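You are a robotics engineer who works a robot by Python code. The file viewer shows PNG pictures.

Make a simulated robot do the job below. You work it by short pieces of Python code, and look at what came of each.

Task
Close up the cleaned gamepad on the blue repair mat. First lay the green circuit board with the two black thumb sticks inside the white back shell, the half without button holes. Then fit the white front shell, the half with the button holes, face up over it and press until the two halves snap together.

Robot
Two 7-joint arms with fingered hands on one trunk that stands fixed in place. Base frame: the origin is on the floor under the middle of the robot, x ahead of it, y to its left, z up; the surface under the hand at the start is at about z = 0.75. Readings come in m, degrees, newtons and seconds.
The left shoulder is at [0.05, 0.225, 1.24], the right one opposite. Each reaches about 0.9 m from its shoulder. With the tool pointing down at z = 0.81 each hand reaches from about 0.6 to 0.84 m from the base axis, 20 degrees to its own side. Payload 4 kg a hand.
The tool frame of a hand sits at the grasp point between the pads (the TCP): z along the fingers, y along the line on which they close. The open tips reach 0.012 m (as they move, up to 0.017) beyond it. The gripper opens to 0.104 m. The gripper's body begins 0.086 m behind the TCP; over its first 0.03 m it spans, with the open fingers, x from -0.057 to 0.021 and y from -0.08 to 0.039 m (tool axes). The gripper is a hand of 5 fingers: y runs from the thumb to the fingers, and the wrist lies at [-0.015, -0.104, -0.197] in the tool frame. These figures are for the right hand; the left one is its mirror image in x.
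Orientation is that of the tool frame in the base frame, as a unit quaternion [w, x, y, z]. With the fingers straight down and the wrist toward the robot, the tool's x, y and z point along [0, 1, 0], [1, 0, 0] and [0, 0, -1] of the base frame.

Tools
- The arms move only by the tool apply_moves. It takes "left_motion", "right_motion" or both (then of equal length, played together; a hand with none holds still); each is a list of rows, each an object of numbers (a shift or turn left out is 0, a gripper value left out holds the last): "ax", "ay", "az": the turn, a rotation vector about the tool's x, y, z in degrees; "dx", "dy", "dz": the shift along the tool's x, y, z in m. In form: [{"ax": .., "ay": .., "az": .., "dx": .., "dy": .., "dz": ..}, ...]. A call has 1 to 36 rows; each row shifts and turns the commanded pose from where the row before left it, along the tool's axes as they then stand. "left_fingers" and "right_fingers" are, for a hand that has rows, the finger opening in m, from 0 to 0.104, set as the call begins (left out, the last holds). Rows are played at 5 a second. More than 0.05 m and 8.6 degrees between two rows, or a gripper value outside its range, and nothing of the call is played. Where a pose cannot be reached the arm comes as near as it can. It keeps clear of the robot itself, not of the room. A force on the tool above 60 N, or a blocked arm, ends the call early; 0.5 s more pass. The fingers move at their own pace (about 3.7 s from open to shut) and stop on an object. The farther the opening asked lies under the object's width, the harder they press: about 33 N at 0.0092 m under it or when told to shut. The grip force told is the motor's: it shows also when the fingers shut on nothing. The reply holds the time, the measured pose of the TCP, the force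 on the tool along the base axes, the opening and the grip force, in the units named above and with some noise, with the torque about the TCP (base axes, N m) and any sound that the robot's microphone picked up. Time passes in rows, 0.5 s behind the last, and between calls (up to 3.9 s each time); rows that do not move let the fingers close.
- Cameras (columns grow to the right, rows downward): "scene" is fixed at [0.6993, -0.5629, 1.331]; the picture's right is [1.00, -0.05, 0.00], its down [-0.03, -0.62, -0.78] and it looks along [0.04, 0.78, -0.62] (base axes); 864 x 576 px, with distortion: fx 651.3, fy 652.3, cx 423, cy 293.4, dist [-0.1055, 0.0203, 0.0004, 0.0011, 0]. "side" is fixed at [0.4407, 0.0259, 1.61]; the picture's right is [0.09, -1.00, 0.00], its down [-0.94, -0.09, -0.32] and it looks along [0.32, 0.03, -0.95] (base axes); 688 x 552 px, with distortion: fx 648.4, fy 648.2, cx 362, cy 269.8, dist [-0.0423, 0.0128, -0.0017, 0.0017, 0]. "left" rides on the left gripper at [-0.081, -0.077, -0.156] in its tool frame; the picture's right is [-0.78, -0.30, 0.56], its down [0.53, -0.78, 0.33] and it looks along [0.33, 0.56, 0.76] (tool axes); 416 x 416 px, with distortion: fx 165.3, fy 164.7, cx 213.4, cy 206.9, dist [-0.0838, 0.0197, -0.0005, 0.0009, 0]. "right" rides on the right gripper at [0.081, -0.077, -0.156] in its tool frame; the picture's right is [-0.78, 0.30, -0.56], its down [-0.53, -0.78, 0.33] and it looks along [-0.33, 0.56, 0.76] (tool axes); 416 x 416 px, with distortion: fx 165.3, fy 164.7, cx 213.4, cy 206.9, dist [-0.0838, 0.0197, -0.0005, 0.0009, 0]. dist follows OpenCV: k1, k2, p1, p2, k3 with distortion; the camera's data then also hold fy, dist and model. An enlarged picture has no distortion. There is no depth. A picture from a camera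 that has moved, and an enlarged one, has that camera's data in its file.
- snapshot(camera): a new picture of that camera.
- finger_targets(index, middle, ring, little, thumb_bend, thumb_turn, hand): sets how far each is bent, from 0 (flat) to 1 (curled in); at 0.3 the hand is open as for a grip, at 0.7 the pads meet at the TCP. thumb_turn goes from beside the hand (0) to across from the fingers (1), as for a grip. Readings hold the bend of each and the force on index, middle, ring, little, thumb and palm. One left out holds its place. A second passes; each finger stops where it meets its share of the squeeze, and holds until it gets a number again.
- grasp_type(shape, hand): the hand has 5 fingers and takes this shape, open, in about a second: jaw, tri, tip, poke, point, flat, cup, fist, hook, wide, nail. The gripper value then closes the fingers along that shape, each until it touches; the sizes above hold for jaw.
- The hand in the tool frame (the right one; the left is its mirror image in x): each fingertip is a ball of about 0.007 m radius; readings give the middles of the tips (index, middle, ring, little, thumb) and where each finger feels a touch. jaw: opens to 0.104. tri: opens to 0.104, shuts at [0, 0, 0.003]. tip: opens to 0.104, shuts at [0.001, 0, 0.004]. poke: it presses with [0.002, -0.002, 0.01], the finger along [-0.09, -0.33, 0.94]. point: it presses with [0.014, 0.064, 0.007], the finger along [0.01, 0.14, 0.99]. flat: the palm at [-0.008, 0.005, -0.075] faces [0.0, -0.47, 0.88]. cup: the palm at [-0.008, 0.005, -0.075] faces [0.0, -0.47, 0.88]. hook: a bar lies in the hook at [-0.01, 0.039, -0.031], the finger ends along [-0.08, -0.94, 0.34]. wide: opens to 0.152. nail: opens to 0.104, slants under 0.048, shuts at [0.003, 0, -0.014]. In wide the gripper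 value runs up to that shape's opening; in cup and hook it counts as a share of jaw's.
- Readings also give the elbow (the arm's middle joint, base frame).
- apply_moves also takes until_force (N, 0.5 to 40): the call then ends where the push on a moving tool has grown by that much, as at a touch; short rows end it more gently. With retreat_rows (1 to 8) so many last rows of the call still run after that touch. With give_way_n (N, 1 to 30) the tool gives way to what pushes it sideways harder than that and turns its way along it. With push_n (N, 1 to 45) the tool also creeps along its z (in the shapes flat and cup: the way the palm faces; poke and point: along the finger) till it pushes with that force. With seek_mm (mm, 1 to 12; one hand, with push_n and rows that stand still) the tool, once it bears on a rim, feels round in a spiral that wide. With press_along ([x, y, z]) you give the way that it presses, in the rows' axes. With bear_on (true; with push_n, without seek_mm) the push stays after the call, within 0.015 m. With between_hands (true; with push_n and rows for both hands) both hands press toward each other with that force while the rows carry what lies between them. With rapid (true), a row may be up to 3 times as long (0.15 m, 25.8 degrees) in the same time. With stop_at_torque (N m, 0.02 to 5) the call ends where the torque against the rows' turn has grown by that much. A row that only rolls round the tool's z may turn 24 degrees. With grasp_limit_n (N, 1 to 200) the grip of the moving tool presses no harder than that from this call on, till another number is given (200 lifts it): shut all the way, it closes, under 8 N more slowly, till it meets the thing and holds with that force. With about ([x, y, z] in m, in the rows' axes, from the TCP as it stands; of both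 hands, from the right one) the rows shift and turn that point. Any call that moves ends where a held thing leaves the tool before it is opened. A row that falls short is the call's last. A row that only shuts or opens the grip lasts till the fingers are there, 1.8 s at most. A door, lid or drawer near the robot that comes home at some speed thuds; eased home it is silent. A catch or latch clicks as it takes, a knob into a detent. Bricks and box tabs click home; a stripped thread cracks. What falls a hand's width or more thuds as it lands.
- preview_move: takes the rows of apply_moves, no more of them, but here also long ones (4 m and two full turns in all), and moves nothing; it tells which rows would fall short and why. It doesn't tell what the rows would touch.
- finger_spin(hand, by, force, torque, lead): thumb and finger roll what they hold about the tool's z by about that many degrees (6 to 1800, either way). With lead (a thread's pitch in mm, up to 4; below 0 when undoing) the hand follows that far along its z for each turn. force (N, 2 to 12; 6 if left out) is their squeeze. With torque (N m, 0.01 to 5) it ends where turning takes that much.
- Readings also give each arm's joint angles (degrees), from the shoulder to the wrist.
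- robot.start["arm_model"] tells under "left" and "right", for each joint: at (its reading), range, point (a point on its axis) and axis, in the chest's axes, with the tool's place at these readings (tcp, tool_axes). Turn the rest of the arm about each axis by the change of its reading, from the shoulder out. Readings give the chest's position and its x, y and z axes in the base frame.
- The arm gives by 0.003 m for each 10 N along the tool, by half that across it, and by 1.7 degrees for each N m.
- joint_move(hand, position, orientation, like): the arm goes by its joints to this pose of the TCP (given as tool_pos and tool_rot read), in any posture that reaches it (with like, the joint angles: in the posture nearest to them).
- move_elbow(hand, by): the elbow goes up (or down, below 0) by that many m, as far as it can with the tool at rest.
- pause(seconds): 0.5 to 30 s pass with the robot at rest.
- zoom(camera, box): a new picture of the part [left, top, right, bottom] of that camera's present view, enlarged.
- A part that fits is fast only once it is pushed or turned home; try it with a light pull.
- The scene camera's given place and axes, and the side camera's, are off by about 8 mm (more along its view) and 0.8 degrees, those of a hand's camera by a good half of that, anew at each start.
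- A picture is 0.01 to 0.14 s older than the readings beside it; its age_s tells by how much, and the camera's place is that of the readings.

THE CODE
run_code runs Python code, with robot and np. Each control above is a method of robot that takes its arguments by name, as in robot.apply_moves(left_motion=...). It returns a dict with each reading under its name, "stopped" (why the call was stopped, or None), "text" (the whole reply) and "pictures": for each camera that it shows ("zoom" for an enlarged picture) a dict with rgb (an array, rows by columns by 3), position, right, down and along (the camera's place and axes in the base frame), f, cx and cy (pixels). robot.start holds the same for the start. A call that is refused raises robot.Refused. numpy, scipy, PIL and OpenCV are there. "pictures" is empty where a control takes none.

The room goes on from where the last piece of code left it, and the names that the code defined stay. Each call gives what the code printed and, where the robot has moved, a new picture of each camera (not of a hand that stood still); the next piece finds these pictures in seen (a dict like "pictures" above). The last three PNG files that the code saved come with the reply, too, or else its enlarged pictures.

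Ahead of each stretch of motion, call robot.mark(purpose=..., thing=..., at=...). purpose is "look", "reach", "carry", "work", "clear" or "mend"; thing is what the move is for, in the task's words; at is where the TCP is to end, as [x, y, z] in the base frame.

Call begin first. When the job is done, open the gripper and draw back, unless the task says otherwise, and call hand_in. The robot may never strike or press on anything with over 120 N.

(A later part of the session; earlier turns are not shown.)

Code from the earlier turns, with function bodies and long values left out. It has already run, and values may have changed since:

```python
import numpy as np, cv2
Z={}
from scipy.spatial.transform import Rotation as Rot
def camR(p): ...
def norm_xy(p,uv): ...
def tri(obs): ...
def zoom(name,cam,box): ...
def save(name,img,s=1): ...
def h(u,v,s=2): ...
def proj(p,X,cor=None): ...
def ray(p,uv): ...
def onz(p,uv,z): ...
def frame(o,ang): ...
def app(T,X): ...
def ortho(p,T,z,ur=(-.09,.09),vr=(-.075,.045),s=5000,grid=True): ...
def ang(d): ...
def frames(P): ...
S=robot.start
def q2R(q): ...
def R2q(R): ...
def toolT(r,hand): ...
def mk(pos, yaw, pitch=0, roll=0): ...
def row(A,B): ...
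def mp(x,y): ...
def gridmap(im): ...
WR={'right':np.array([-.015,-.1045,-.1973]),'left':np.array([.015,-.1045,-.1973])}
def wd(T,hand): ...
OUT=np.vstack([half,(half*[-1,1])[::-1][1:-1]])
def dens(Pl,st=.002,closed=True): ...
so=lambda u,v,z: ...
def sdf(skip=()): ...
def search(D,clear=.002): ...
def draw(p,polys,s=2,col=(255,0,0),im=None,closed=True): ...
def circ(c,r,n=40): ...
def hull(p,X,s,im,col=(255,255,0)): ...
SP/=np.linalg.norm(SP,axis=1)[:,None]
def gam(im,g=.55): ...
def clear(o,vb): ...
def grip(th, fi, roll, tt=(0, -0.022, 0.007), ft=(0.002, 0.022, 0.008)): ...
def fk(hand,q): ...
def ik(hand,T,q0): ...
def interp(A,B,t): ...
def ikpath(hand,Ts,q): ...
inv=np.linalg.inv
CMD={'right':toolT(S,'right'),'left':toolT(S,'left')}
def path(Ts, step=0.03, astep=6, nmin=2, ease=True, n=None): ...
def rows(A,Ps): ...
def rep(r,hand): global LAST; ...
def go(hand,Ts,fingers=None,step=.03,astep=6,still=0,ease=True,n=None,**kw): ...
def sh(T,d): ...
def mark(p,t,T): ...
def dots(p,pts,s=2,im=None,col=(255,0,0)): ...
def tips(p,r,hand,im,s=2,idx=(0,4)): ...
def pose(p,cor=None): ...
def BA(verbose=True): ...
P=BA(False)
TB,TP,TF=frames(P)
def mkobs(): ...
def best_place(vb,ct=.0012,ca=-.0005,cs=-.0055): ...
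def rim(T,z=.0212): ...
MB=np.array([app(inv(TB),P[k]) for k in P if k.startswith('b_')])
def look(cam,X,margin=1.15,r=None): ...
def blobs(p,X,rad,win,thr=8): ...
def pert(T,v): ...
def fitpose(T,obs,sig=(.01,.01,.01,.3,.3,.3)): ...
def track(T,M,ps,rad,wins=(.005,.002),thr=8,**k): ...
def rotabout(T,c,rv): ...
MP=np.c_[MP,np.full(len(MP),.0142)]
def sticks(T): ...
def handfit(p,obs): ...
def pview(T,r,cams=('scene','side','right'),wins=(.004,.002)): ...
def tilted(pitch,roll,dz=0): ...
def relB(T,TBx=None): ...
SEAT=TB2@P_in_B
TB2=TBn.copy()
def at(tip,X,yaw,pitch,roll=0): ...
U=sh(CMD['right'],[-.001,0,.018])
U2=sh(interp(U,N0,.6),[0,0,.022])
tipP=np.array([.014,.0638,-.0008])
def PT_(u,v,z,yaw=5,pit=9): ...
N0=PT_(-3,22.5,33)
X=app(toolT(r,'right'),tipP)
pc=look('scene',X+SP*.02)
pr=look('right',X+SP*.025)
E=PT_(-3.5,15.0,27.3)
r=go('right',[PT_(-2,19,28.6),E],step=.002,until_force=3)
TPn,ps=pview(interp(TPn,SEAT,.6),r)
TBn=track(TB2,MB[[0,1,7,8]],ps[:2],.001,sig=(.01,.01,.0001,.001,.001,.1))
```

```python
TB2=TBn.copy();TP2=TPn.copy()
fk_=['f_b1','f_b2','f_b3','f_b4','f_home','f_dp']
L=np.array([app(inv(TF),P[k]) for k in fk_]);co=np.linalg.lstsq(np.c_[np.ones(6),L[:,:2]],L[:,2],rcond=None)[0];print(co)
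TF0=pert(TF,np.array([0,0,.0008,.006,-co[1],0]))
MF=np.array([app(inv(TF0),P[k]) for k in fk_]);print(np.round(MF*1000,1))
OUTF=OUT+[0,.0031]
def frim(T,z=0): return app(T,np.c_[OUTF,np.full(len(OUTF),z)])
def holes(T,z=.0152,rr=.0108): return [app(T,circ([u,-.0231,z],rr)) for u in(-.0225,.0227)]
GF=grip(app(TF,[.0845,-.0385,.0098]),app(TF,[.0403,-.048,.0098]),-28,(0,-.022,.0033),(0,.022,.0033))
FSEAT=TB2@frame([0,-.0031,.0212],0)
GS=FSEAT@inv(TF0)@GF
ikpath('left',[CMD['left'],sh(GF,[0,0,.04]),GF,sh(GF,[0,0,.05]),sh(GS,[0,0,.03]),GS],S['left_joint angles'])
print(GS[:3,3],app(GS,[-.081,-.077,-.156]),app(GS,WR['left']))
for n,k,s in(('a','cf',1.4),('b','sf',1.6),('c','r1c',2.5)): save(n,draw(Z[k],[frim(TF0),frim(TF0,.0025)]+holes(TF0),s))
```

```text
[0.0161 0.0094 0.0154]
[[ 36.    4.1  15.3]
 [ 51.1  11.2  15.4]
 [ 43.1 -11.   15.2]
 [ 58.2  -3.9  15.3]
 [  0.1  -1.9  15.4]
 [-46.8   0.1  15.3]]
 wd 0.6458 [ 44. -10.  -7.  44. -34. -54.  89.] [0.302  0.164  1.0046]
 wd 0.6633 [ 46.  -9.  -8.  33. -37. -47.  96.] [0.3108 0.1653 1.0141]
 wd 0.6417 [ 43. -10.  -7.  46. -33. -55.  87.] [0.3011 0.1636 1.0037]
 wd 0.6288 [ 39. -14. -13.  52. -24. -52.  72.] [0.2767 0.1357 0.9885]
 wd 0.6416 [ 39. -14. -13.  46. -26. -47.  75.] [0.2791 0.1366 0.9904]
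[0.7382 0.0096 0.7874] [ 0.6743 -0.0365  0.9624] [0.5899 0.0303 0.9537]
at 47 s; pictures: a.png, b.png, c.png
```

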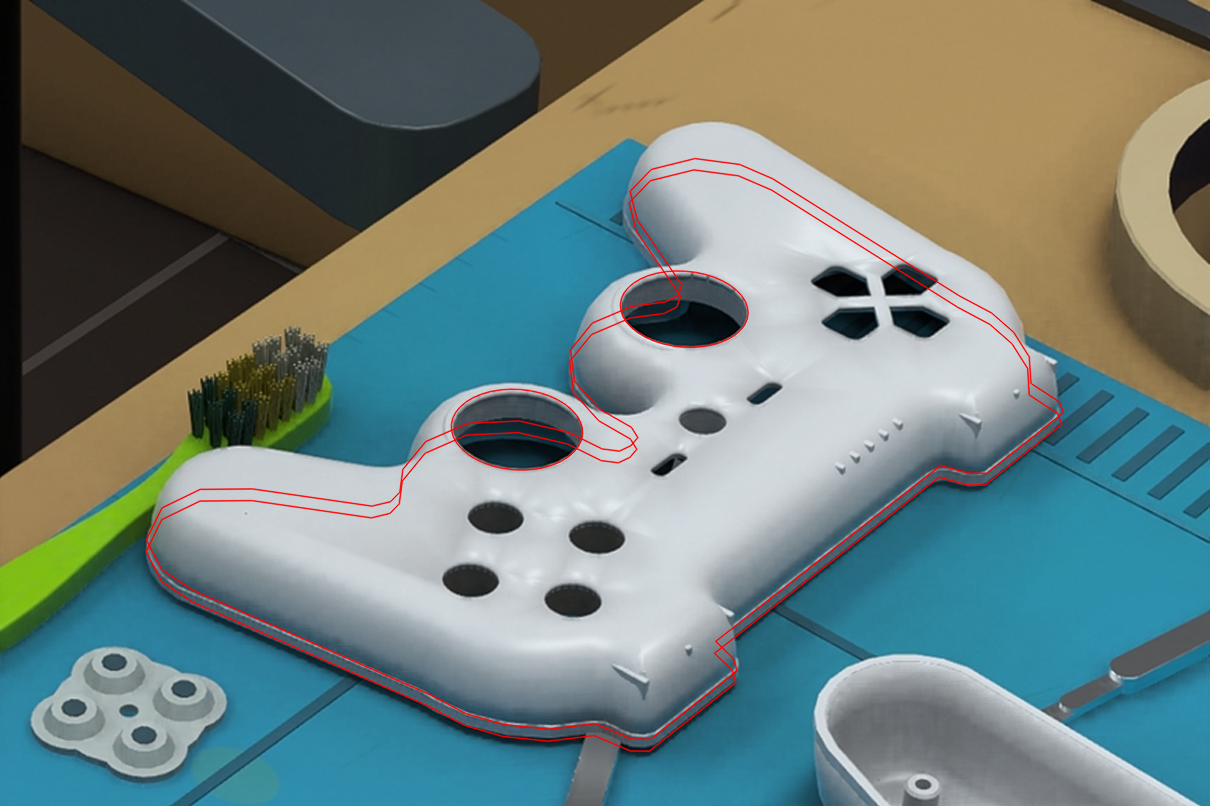

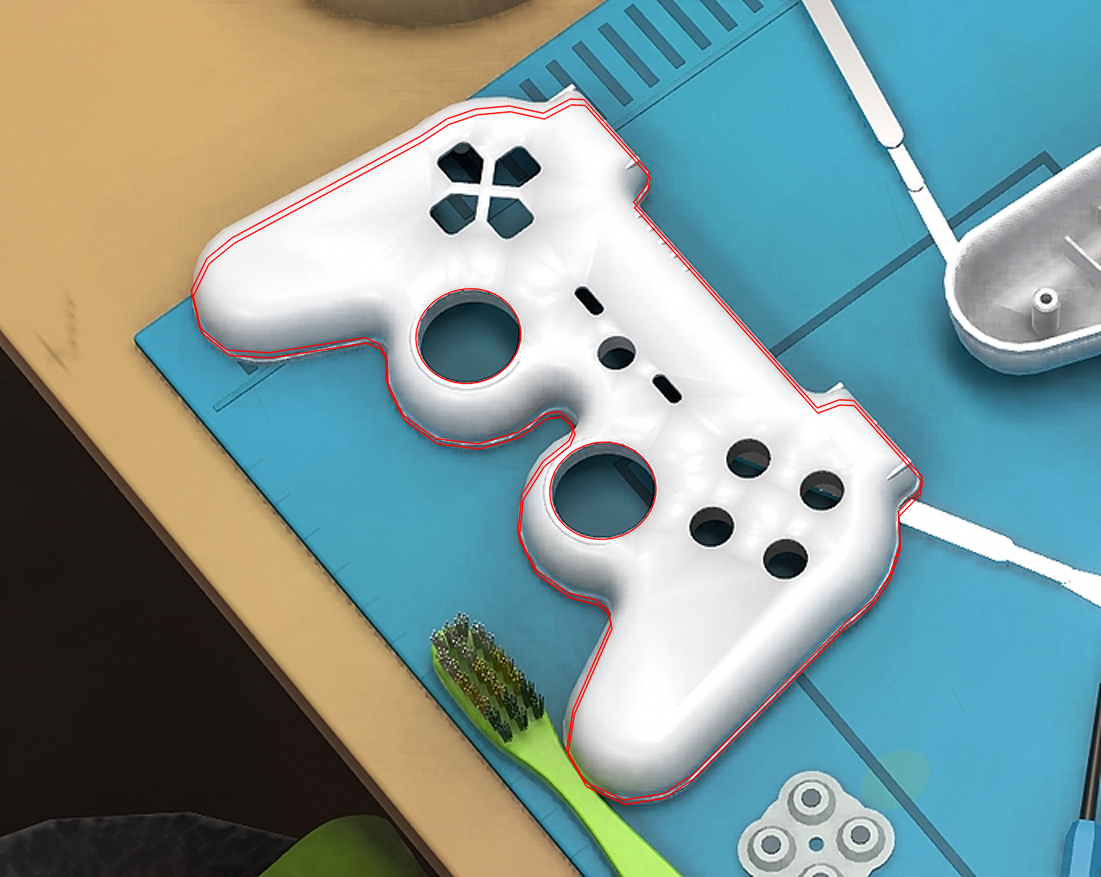

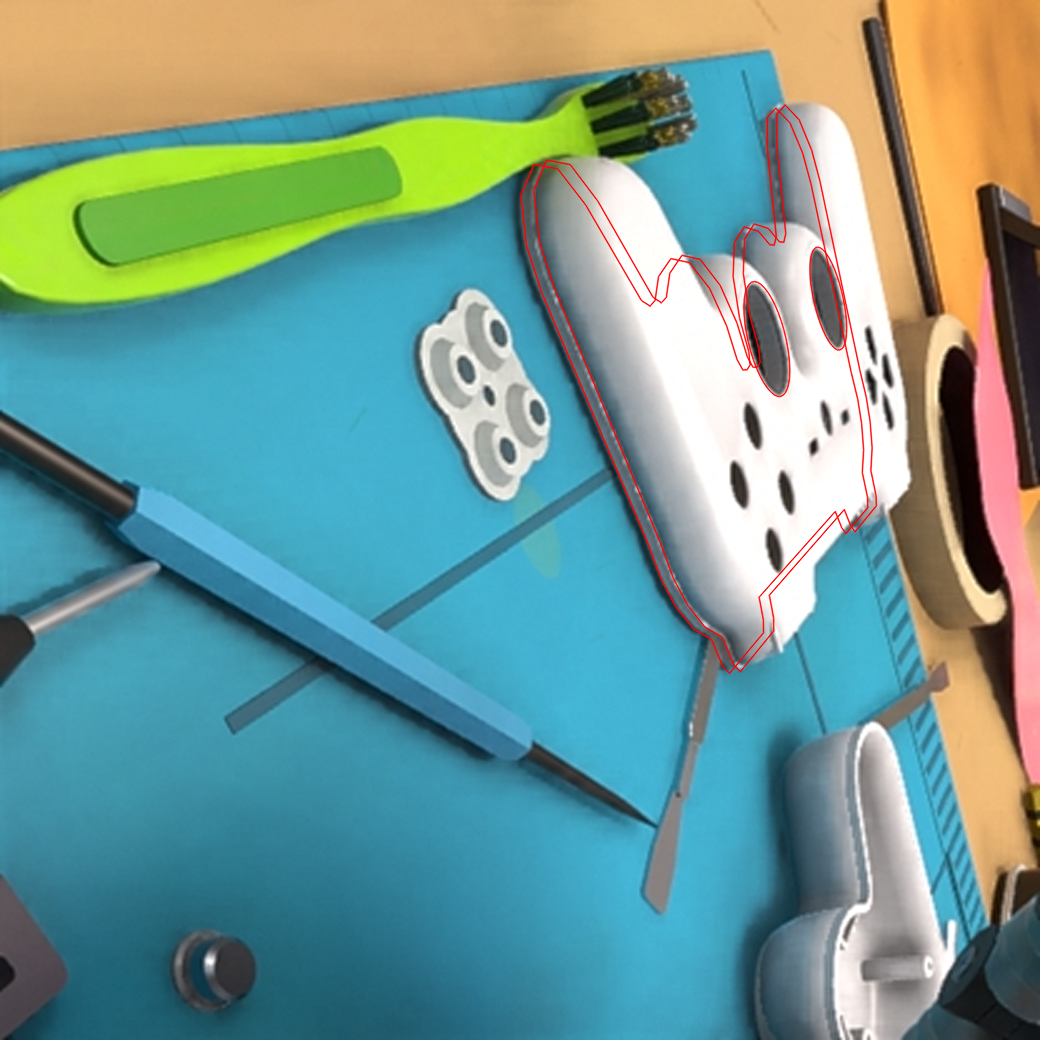

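```python
def go2(Tl,Tr,lf=None,rf=None,n=16,**kw):
    Pl=path([CMD['left']]+Tl,n=n);Pr=path([CMD['right']]+Tr,n=n)
    assert all(wd(p,'left')<.678 for p in Pl) and all(wd(p,'right')<.678 for p in Pr)
    a=dict(left_motion=rows(CMD['left'],Pl),right_motion=rows(CMD['right'],Pr),**kw)
    if lf is not None:a['left_fingers']=lf
    if rf is not None:a['right_fingers']=rf
    r=robot.apply_moves(**a);CMD['left']=Pl[-1].copy();CMD['right']=Pr[-1].copy();rep(r,'right');rep(r,'left')
    if r['stopped']:
        for hd in CMD: CMD[hd]=toolT(r,hd)
    return r
RS=sh(CMD['right'],[-.11,-.16,.10])
mark('reach','white front shell',GF)
r=robot.grasp_type(shape='tip',hand='left')
r=go2([sh(GF,[-.03,.015,.09]),sh(GF,[0,0,.032])],[sh(CMD['right'],[-.002,-.008,.045]),RS],lf=.04,n=18)
L1=r
X=app(toolT(r,'left'),r['left_fingertips'])[[0,4]];Xs=np.vstack([X[0]+SP*.012,X[1]+SP*.012,app(TF0,MF),P['m_pad2']])
pl=look('left',Xs,1.2);pc=look('scene',Xs,1.2);pr=look('right',Xs,1.2)
save('a',tips(pl,r,'left',dots(pl,list(app(TF0,MF))+[P['m_pad2'],P['m_corner']],2.5,draw(pl,[frim(TF0)]+holes(TF0),2.5)),2.5))
save('b',tips(pc,r,'left',dots(pc,app(TF0,MF),1.3),1.3))
save('c',tips(pr,r,'left',dots(pr,list(app(TF0,MF))+[P['m_pad2']],2),2))
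```

```text
stop: None | pos [ 0.6551 -0.199   0.8699] err mm [ 1.6  0.2 -1.5] deg [-0.33 -0.02  0.26] wd 0.5104
   force [-0.6, 0.1, 0.4]
   ft_torque [0.0, 0.0, -0.01]
   gripper_width 0.0001
   gripper_force 0.1
   bend [0.29, 1.0, 1.0, 1.0, 0.98, 0.87]
   finger forces [0.0, 0.0, 0.0, 0.0, 0.0, 0.0]
   fingertips [[0.0138, 0.0637, 0.0002], [-0.0099, -0.0068, -0.0569], [-0.025, -0.0101, -0.0638], [-0.0364, -0.0104, -0.067], [0.0178, 0.0306, -0.027]]
   joint angles [56.2, 42.2, -72.5, 90.0, 29.1, -51.7, 54.8]
  * left joints allow a turn about the tool's z of [110.0, -30.0]
  * right joints allow a turn about the tool's z of [150.0, -130.0]
   tips [[0.7165, -0.1794, 0.8796], [0.6404, -0.21, 0.9251], [0.6375, -0.2254, 0.9315], [0.6377, -0.2368, 0.9347], [0.6793, -0.1787, 0.9012]]
stop: None | pos [0.7696 0.126  0.7976] err mm [-0.4  1.  -1.5] deg [-0.07  0.21 -0.11] wd 0.6494
   force [-0.3, -0.5, 0.9]
   ft_torque [-0.01, -0.02, 0.01]
   gripper_width 0.0416
   gripper_force 0.1
   bend [0.54, 0.93, 0.95, 0.96, 0.54, 1.0]
   finger forces [0.0, 0.1, 0.1, 0.1, 0.1, 0.0]
   fingertips [[-0.0006, 0.0269, 0.0031], [0.009, -0.0047, -0.0469], [0.0248, -0.0069, -0.0562], [0.0368, -0.0082, -0.0624], [0.0007, -0.0272, 0.0022]]
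   joint angles [46.3, -1.6, -29.2, 42.2, -17.2, -56.3, 99.3]
  * left joints allow a turn about the tool's z of [110.0, -30.0]
  * right joints allow a turn about the tool's z of [150.0, -130.0]
   tips [[0.7861, 0.1473, 0.7951], [0.7422, 0.1387, 0.8349], [0.7257, 0.147, 0.8357], [0.7137, 0.1534, 0.8356], [0.7549, 0.1031, 0.7954]]
at 52 s; pictures: scene, right, left, side, a.png, b.png, c.png
```

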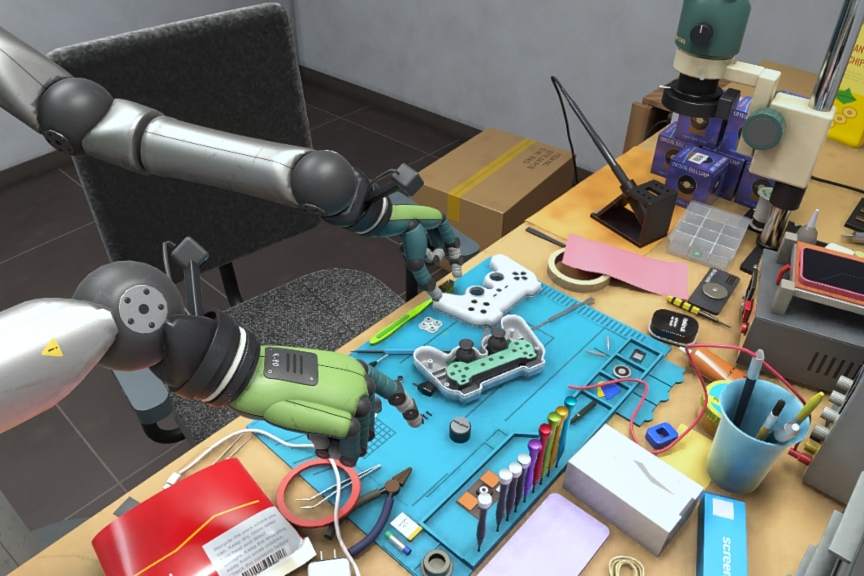

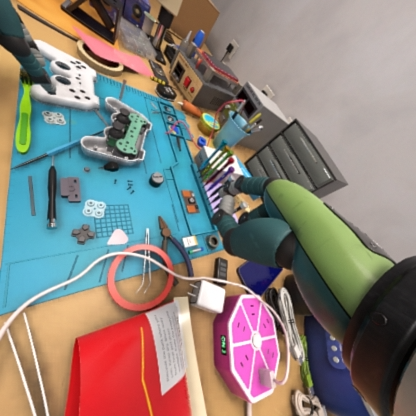

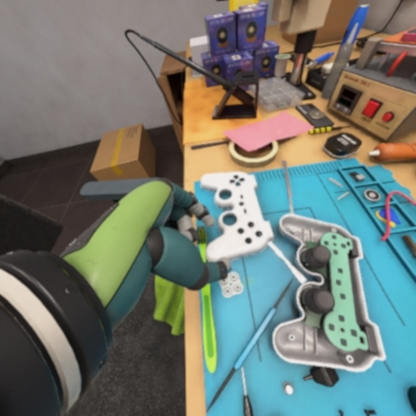

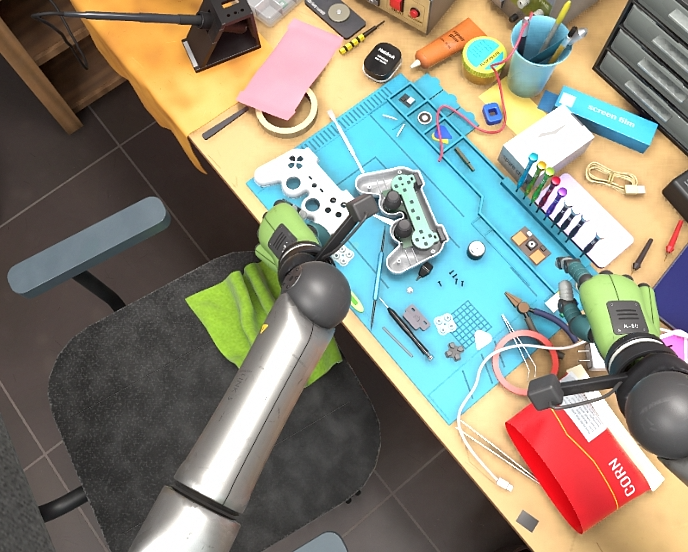

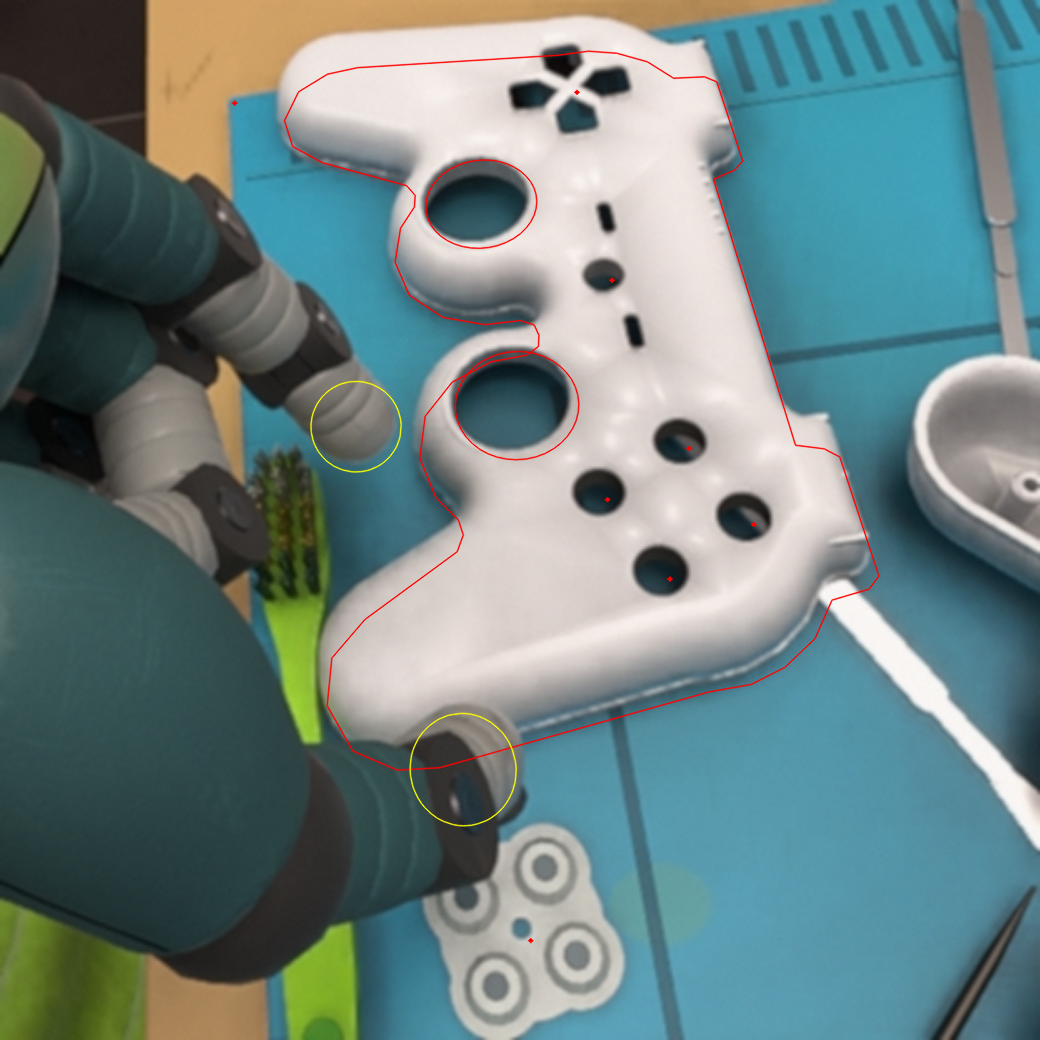

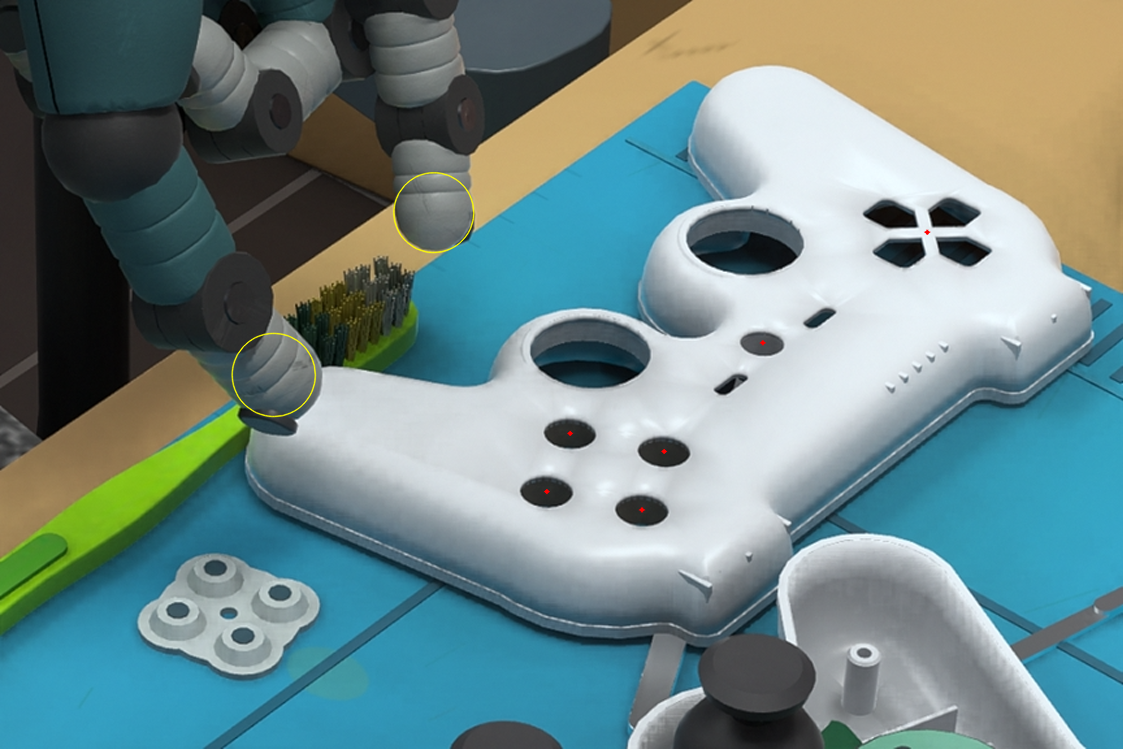

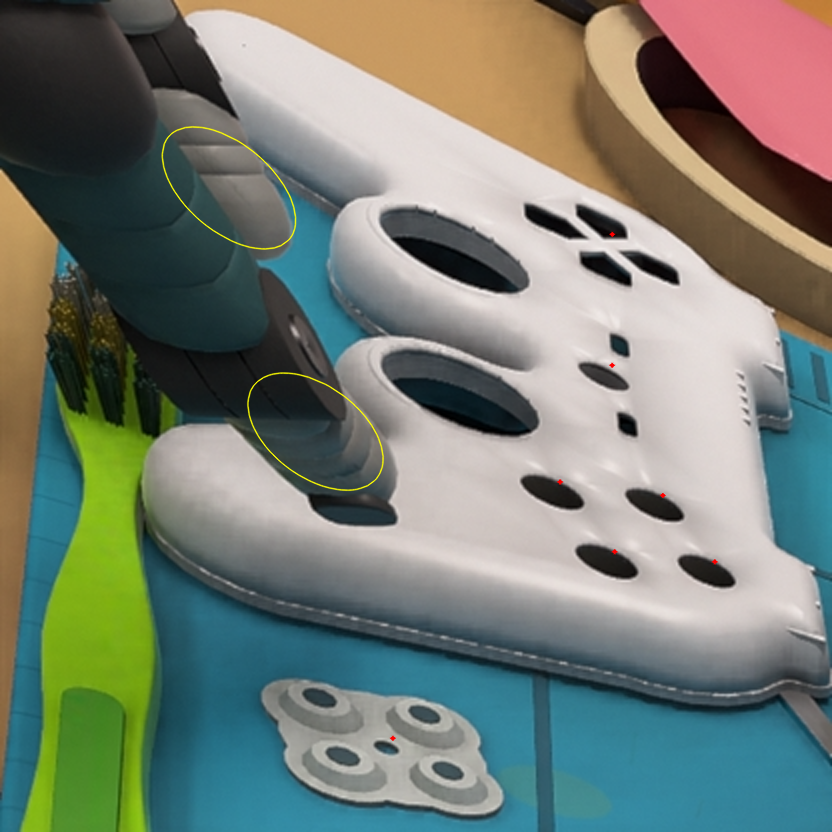

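```python
ps=[look(c,rim(TB2),1.2) for c in('scene','side')];Z['cb3'],Z['sb3']=ps
TB2=track(TB2,MB[[0,1,7,8]],ps,.001,sig=(.01,.01,.0001,.001,.001,.1));TP2=track(TP2,MP[2:],ps,.003,wins=(.002,),thr=14);relB(TP2)
r=go('left',[sh(GF,[-.0003,0,.0005])],step=.01,until_force=4)
print(app(inv(TF)@toolT(r,'left'),r['left_fingertips'])[[0,4]])
def fview(T,r,cams=('scene','side','left'),wins=(.006,.003),m=1.2,extra=None):
    X=np.vstack([frim(T),frim(T,.015)]+([extra] if extra is not None else []))
    ps=[look(c,X,m,r) for c in cams];fx=[p for p in ps if p['cam'] in('scene','side')]
    Tn=T
    for w in wins:
        obs=[(p,MF[i],uv) for p in fx for i,uv in blobs(p,app(Tn,MF[:5]),.0042,w,25)]
        for p in fx:
            b=blobs(p,app(Tn,MD),.004,w*.8,20)
            if len(b)==4: obs.append((p,MF[5],np.mean([u for _,u in b],axis=0)))
        Tn,e=fitpose(Tn,obs,sig=(.01,.01,.01,.05,.1,.1))
    print('fit',Tn[:3,3],np.round(Rot.from_matrix(Tn[:3,:3]).as_euler('ZYX',degrees=True),2),e)
    for n,p in zip('abc',ps):
        s=2.3 if p['cam'] in('right','left') else 1.4
        save(n,dots(p,app(Tn,MF),s,draw(p,[frim(Tn)]+holes(Tn),s)))
    return Tn,ps
MD=MF[5]+np.array([(.0083,0,0),(-.0083,0,0),(0,.0083,0),(0,-.0083,0)])
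if not r['stopped'] and max(r['left_finger forces'])<1:
    r=go('left',[],fingers=.018,still=3,grasp_limit_n=20)
TFn,ps=fview(TF0,r)
```

```text
fit [ 0.8155 -0.0077  0.7548] ypr [-155.12    0.03    0.14] [0.7 0.3 0.1 0.5 0.4 0.8 0.2 0.4]
fit [ 0.8136 -0.005   0.765 ] ypr [-156.18   -0.09    0.86] [1.  0.2 0.1 1.3 0.4 0.4 0.8 0.3 0.4 0.8 0.8 0.4 0.3 0.2 0.8 0.2 0.9 0.4 0.4 0.7 0.8 0.8]
in shell mm [ 0.5 -3.2 10.2] ypr [-1.06 -0.13  0.72]
stop: None | pos [0.7706 0.1268 0.7653] err mm [ 0.9  1.8 -2.3] deg [-0.07  0.21 -0.11] wd 0.6644
   force [-0.4, 0.3, 0.8]
   ft_torque [-0.02, -0.02, -0.03]
   gripper_width 0.0416
   gripper_force 0.1
   bend [0.54, 0.93, 0.95, 0.96, 0.54, 1.0]
   finger forces [0.1, 0.0, 0.0, 0.0, 1.3, 0.0]
   fingertips [[-0.0006, 0.0269, 0.0031], [0.009, -0.0047, -0.0469], [0.0248, -0.0069, -0.0562], [0.0368, -0.0082, -0.0624], [0.0007, -0.0272, 0.0022]]
   joint angles [49.4, -1.1, -39.1, 32.8, -12.6, -50.5, 106.8]
  * left_touch [None, None, None, None, [0.0055, -0.0299, 0.0111]]
  * left joints allow a turn about the tool's z of [90.0, -10.0]
   tips [[0.7871, 0.1481, 0.7628], [0.7432, 0.1395, 0.8026], [0.7267, 0.1478, 0.8034], [0.7147, 0.1542, 0.8033], [0.7559, 0.1039, 0.7631]]
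[[ 0.0343 -0.0493  0.0084]
 [ 0.0876 -0.0396  0.0087]]
fit [0.8462 0.1369 0.7548] [-135.51   -0.6     0.34] [0.9 0.5 0.4 0.1 0.5 0.6 0.7 0.6 0.4 1.2 0.1 0.3]
at 54 s; pictures: scene, left, side, a.png, b.png, c.png
```

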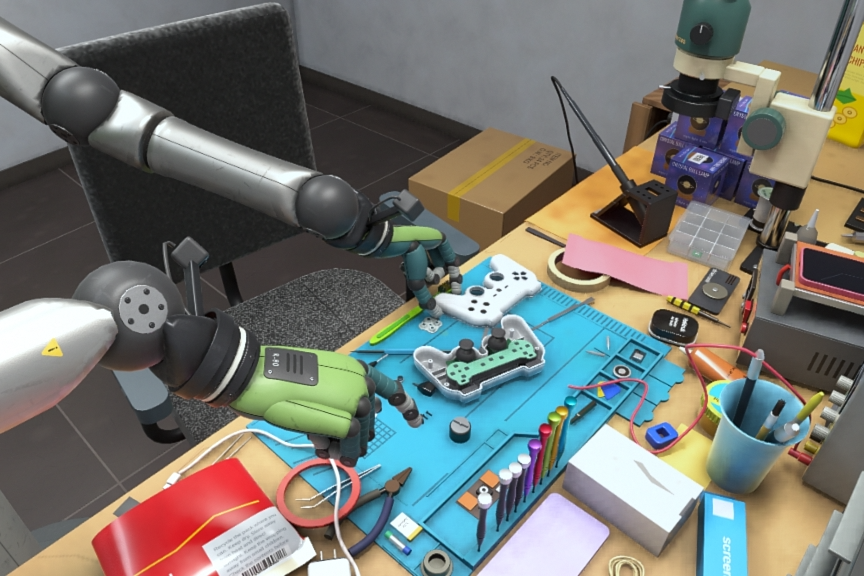

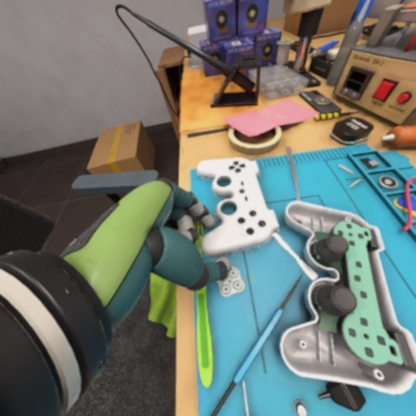

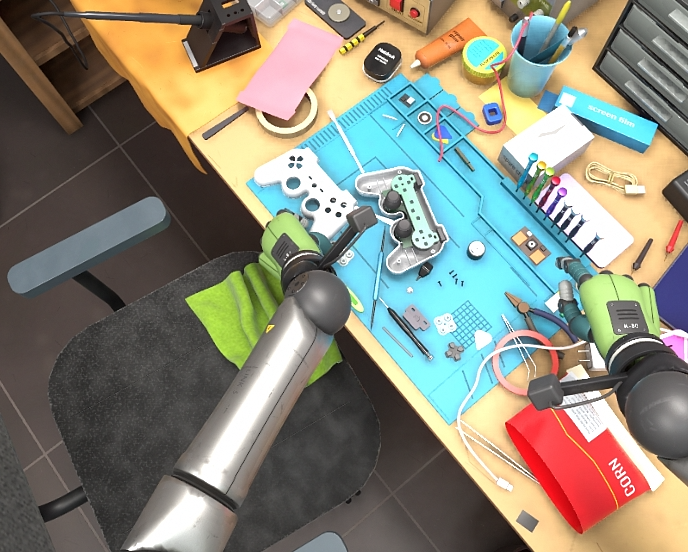

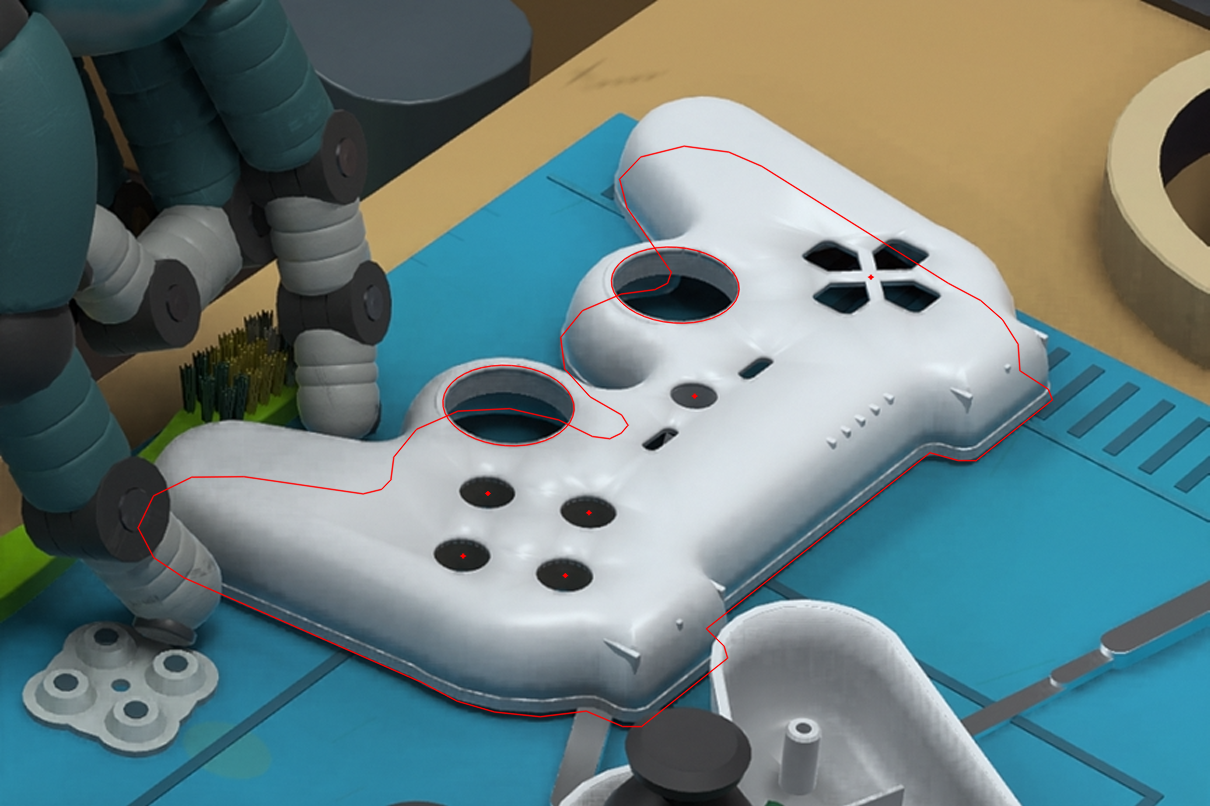

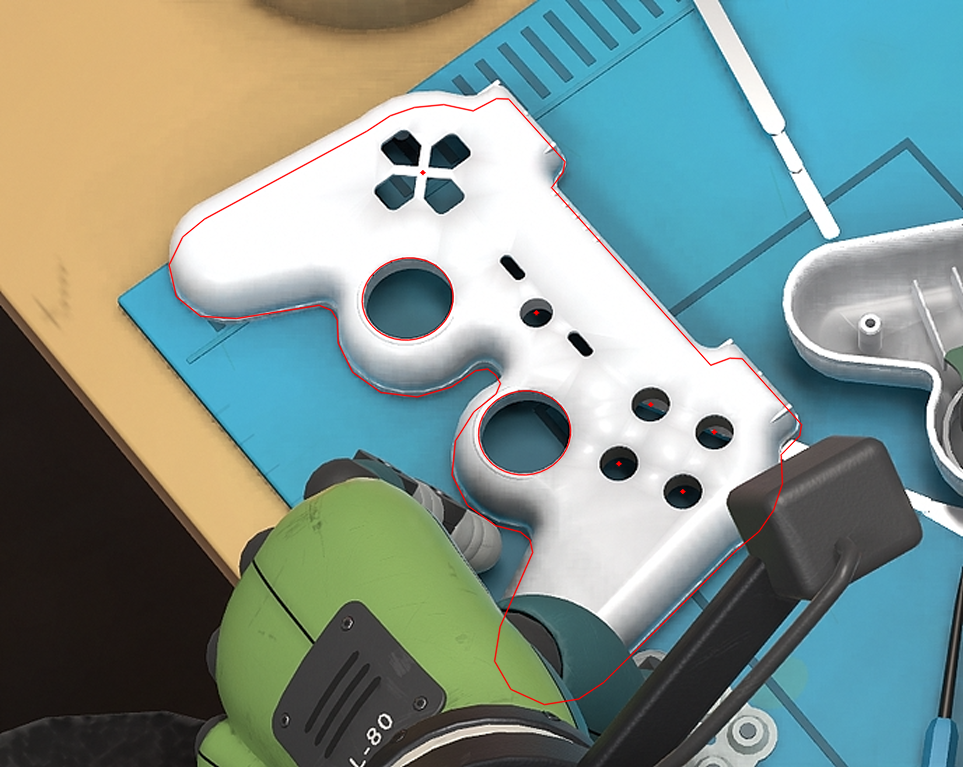

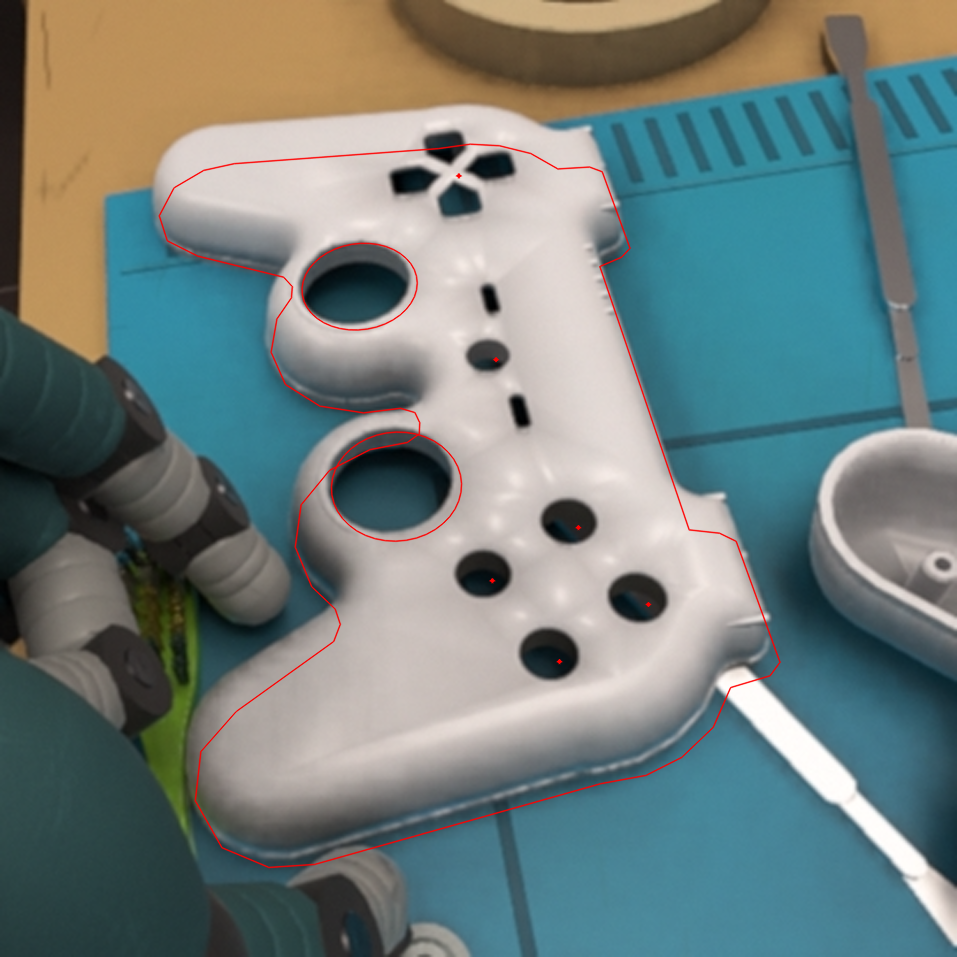

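```python
r=go('left',[sh(CMD['left'],[-.0003,-.0007,.0016])],n=1)
if max(r['left_finger forces'])<.6:
    r=go('left',[],fingers=.018,still=3,grasp_limit_n=20)
TFn,ps=fview(TF0,r)
print(app(inv(TFn)@toolT(r,'left'),r['left_fingertips'])[[0,4]])
```

```text
stop: None | pos [0.7714 0.1254 0.7695] err mm [2.  1.1 0.3] deg [-0.08  0.1  -0.21] wd 0.6632
   force [0.3, -0.7, 0.1]
   ft_torque [0.05, 0.02, 0.0]
   gripper_width 0.0416
   gripper_force 0.0
   bend [0.54, 0.93, 0.95, 0.96, 0.54, 1.0]
   finger forces [0.1, 0.0, 0.1, 0.0, 0.0, 0.0]
   fingertips [[-0.0006, 0.0269, 0.0031], [0.009, -0.0047, -0.0469], [0.0248, -0.0069, -0.0562], [0.0368, -0.0082, -0.0624], [0.0007, -0.0272, 0.0022]]
   joint angles [49.4, -1.1, -39.0, 33.4, -12.5, -50.9, 106.6]
  * left joints allow a turn about the tool's z of [100.0, -10.0]
   tips [[0.788, 0.1467, 0.767], [0.7439, 0.1382, 0.8067], [0.7275, 0.1465, 0.8075], [0.7155, 0.1529, 0.8074], [0.7567, 0.1025, 0.7673]]
stop: None | pos [0.7703 0.1254 0.7697] err mm [0.9 1.1 0.5] deg [-0.08  0.1  -0.21] wd 0.6622
   force [-0.5, 1.3, 3.2]
   ft_torque [0.02, 0.02, -0.01]
   gripper_width 0.0252
   gripper_force 5.1
   bend [0.61, 0.99, 1.0, 1.0, 0.61, 1.0]
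   finger forces [3.1, 0.1, 0.0, 0.0, 4.2, 0.0]
   fingertips [[0.0002, 0.0189, 0.0041], [0.0095, -0.0026, -0.0555], [0.0246, -0.006, -0.0624], [0.0355, -0.0066, -0.0676], [-0.001, -0.0195, 0.0035]]
   joint angles [49.3, -1.0, -38.9, 33.7, -12.4, -51.1, 106.4]
  * left_mean force [-0.33, 0.46, 0.95]
  * left_touch [[0.0002, 0.0152, 0.0057], None, None, None, [0.0, -0.0138, 0.006]]
  * right_mean force [-0.07, 0.02, 0.1]
  * left joints allow a turn about the tool's z of [100.0, -10.0]
   tips [[0.7822, 0.1402, 0.7659], [0.7403, 0.1424, 0.8143], [0.7246, 0.1488, 0.8133], [0.7142, 0.155, 0.8128], [0.7616, 0.1078, 0.7671]]
fit [0.8481 0.1326 0.7553] [-137.84    0.25    1.34] [0.8 0.8 0.3 0.2 0.5 1.2 0.9 0.7 0.3 1.2 0.2 0.3]
[[ 0.0437 -0.0495  0.012 ]
 [ 0.0807 -0.0394  0.0131]]
at 56 s; pictures: scene, left, side, a.png, b.png, c.png
```

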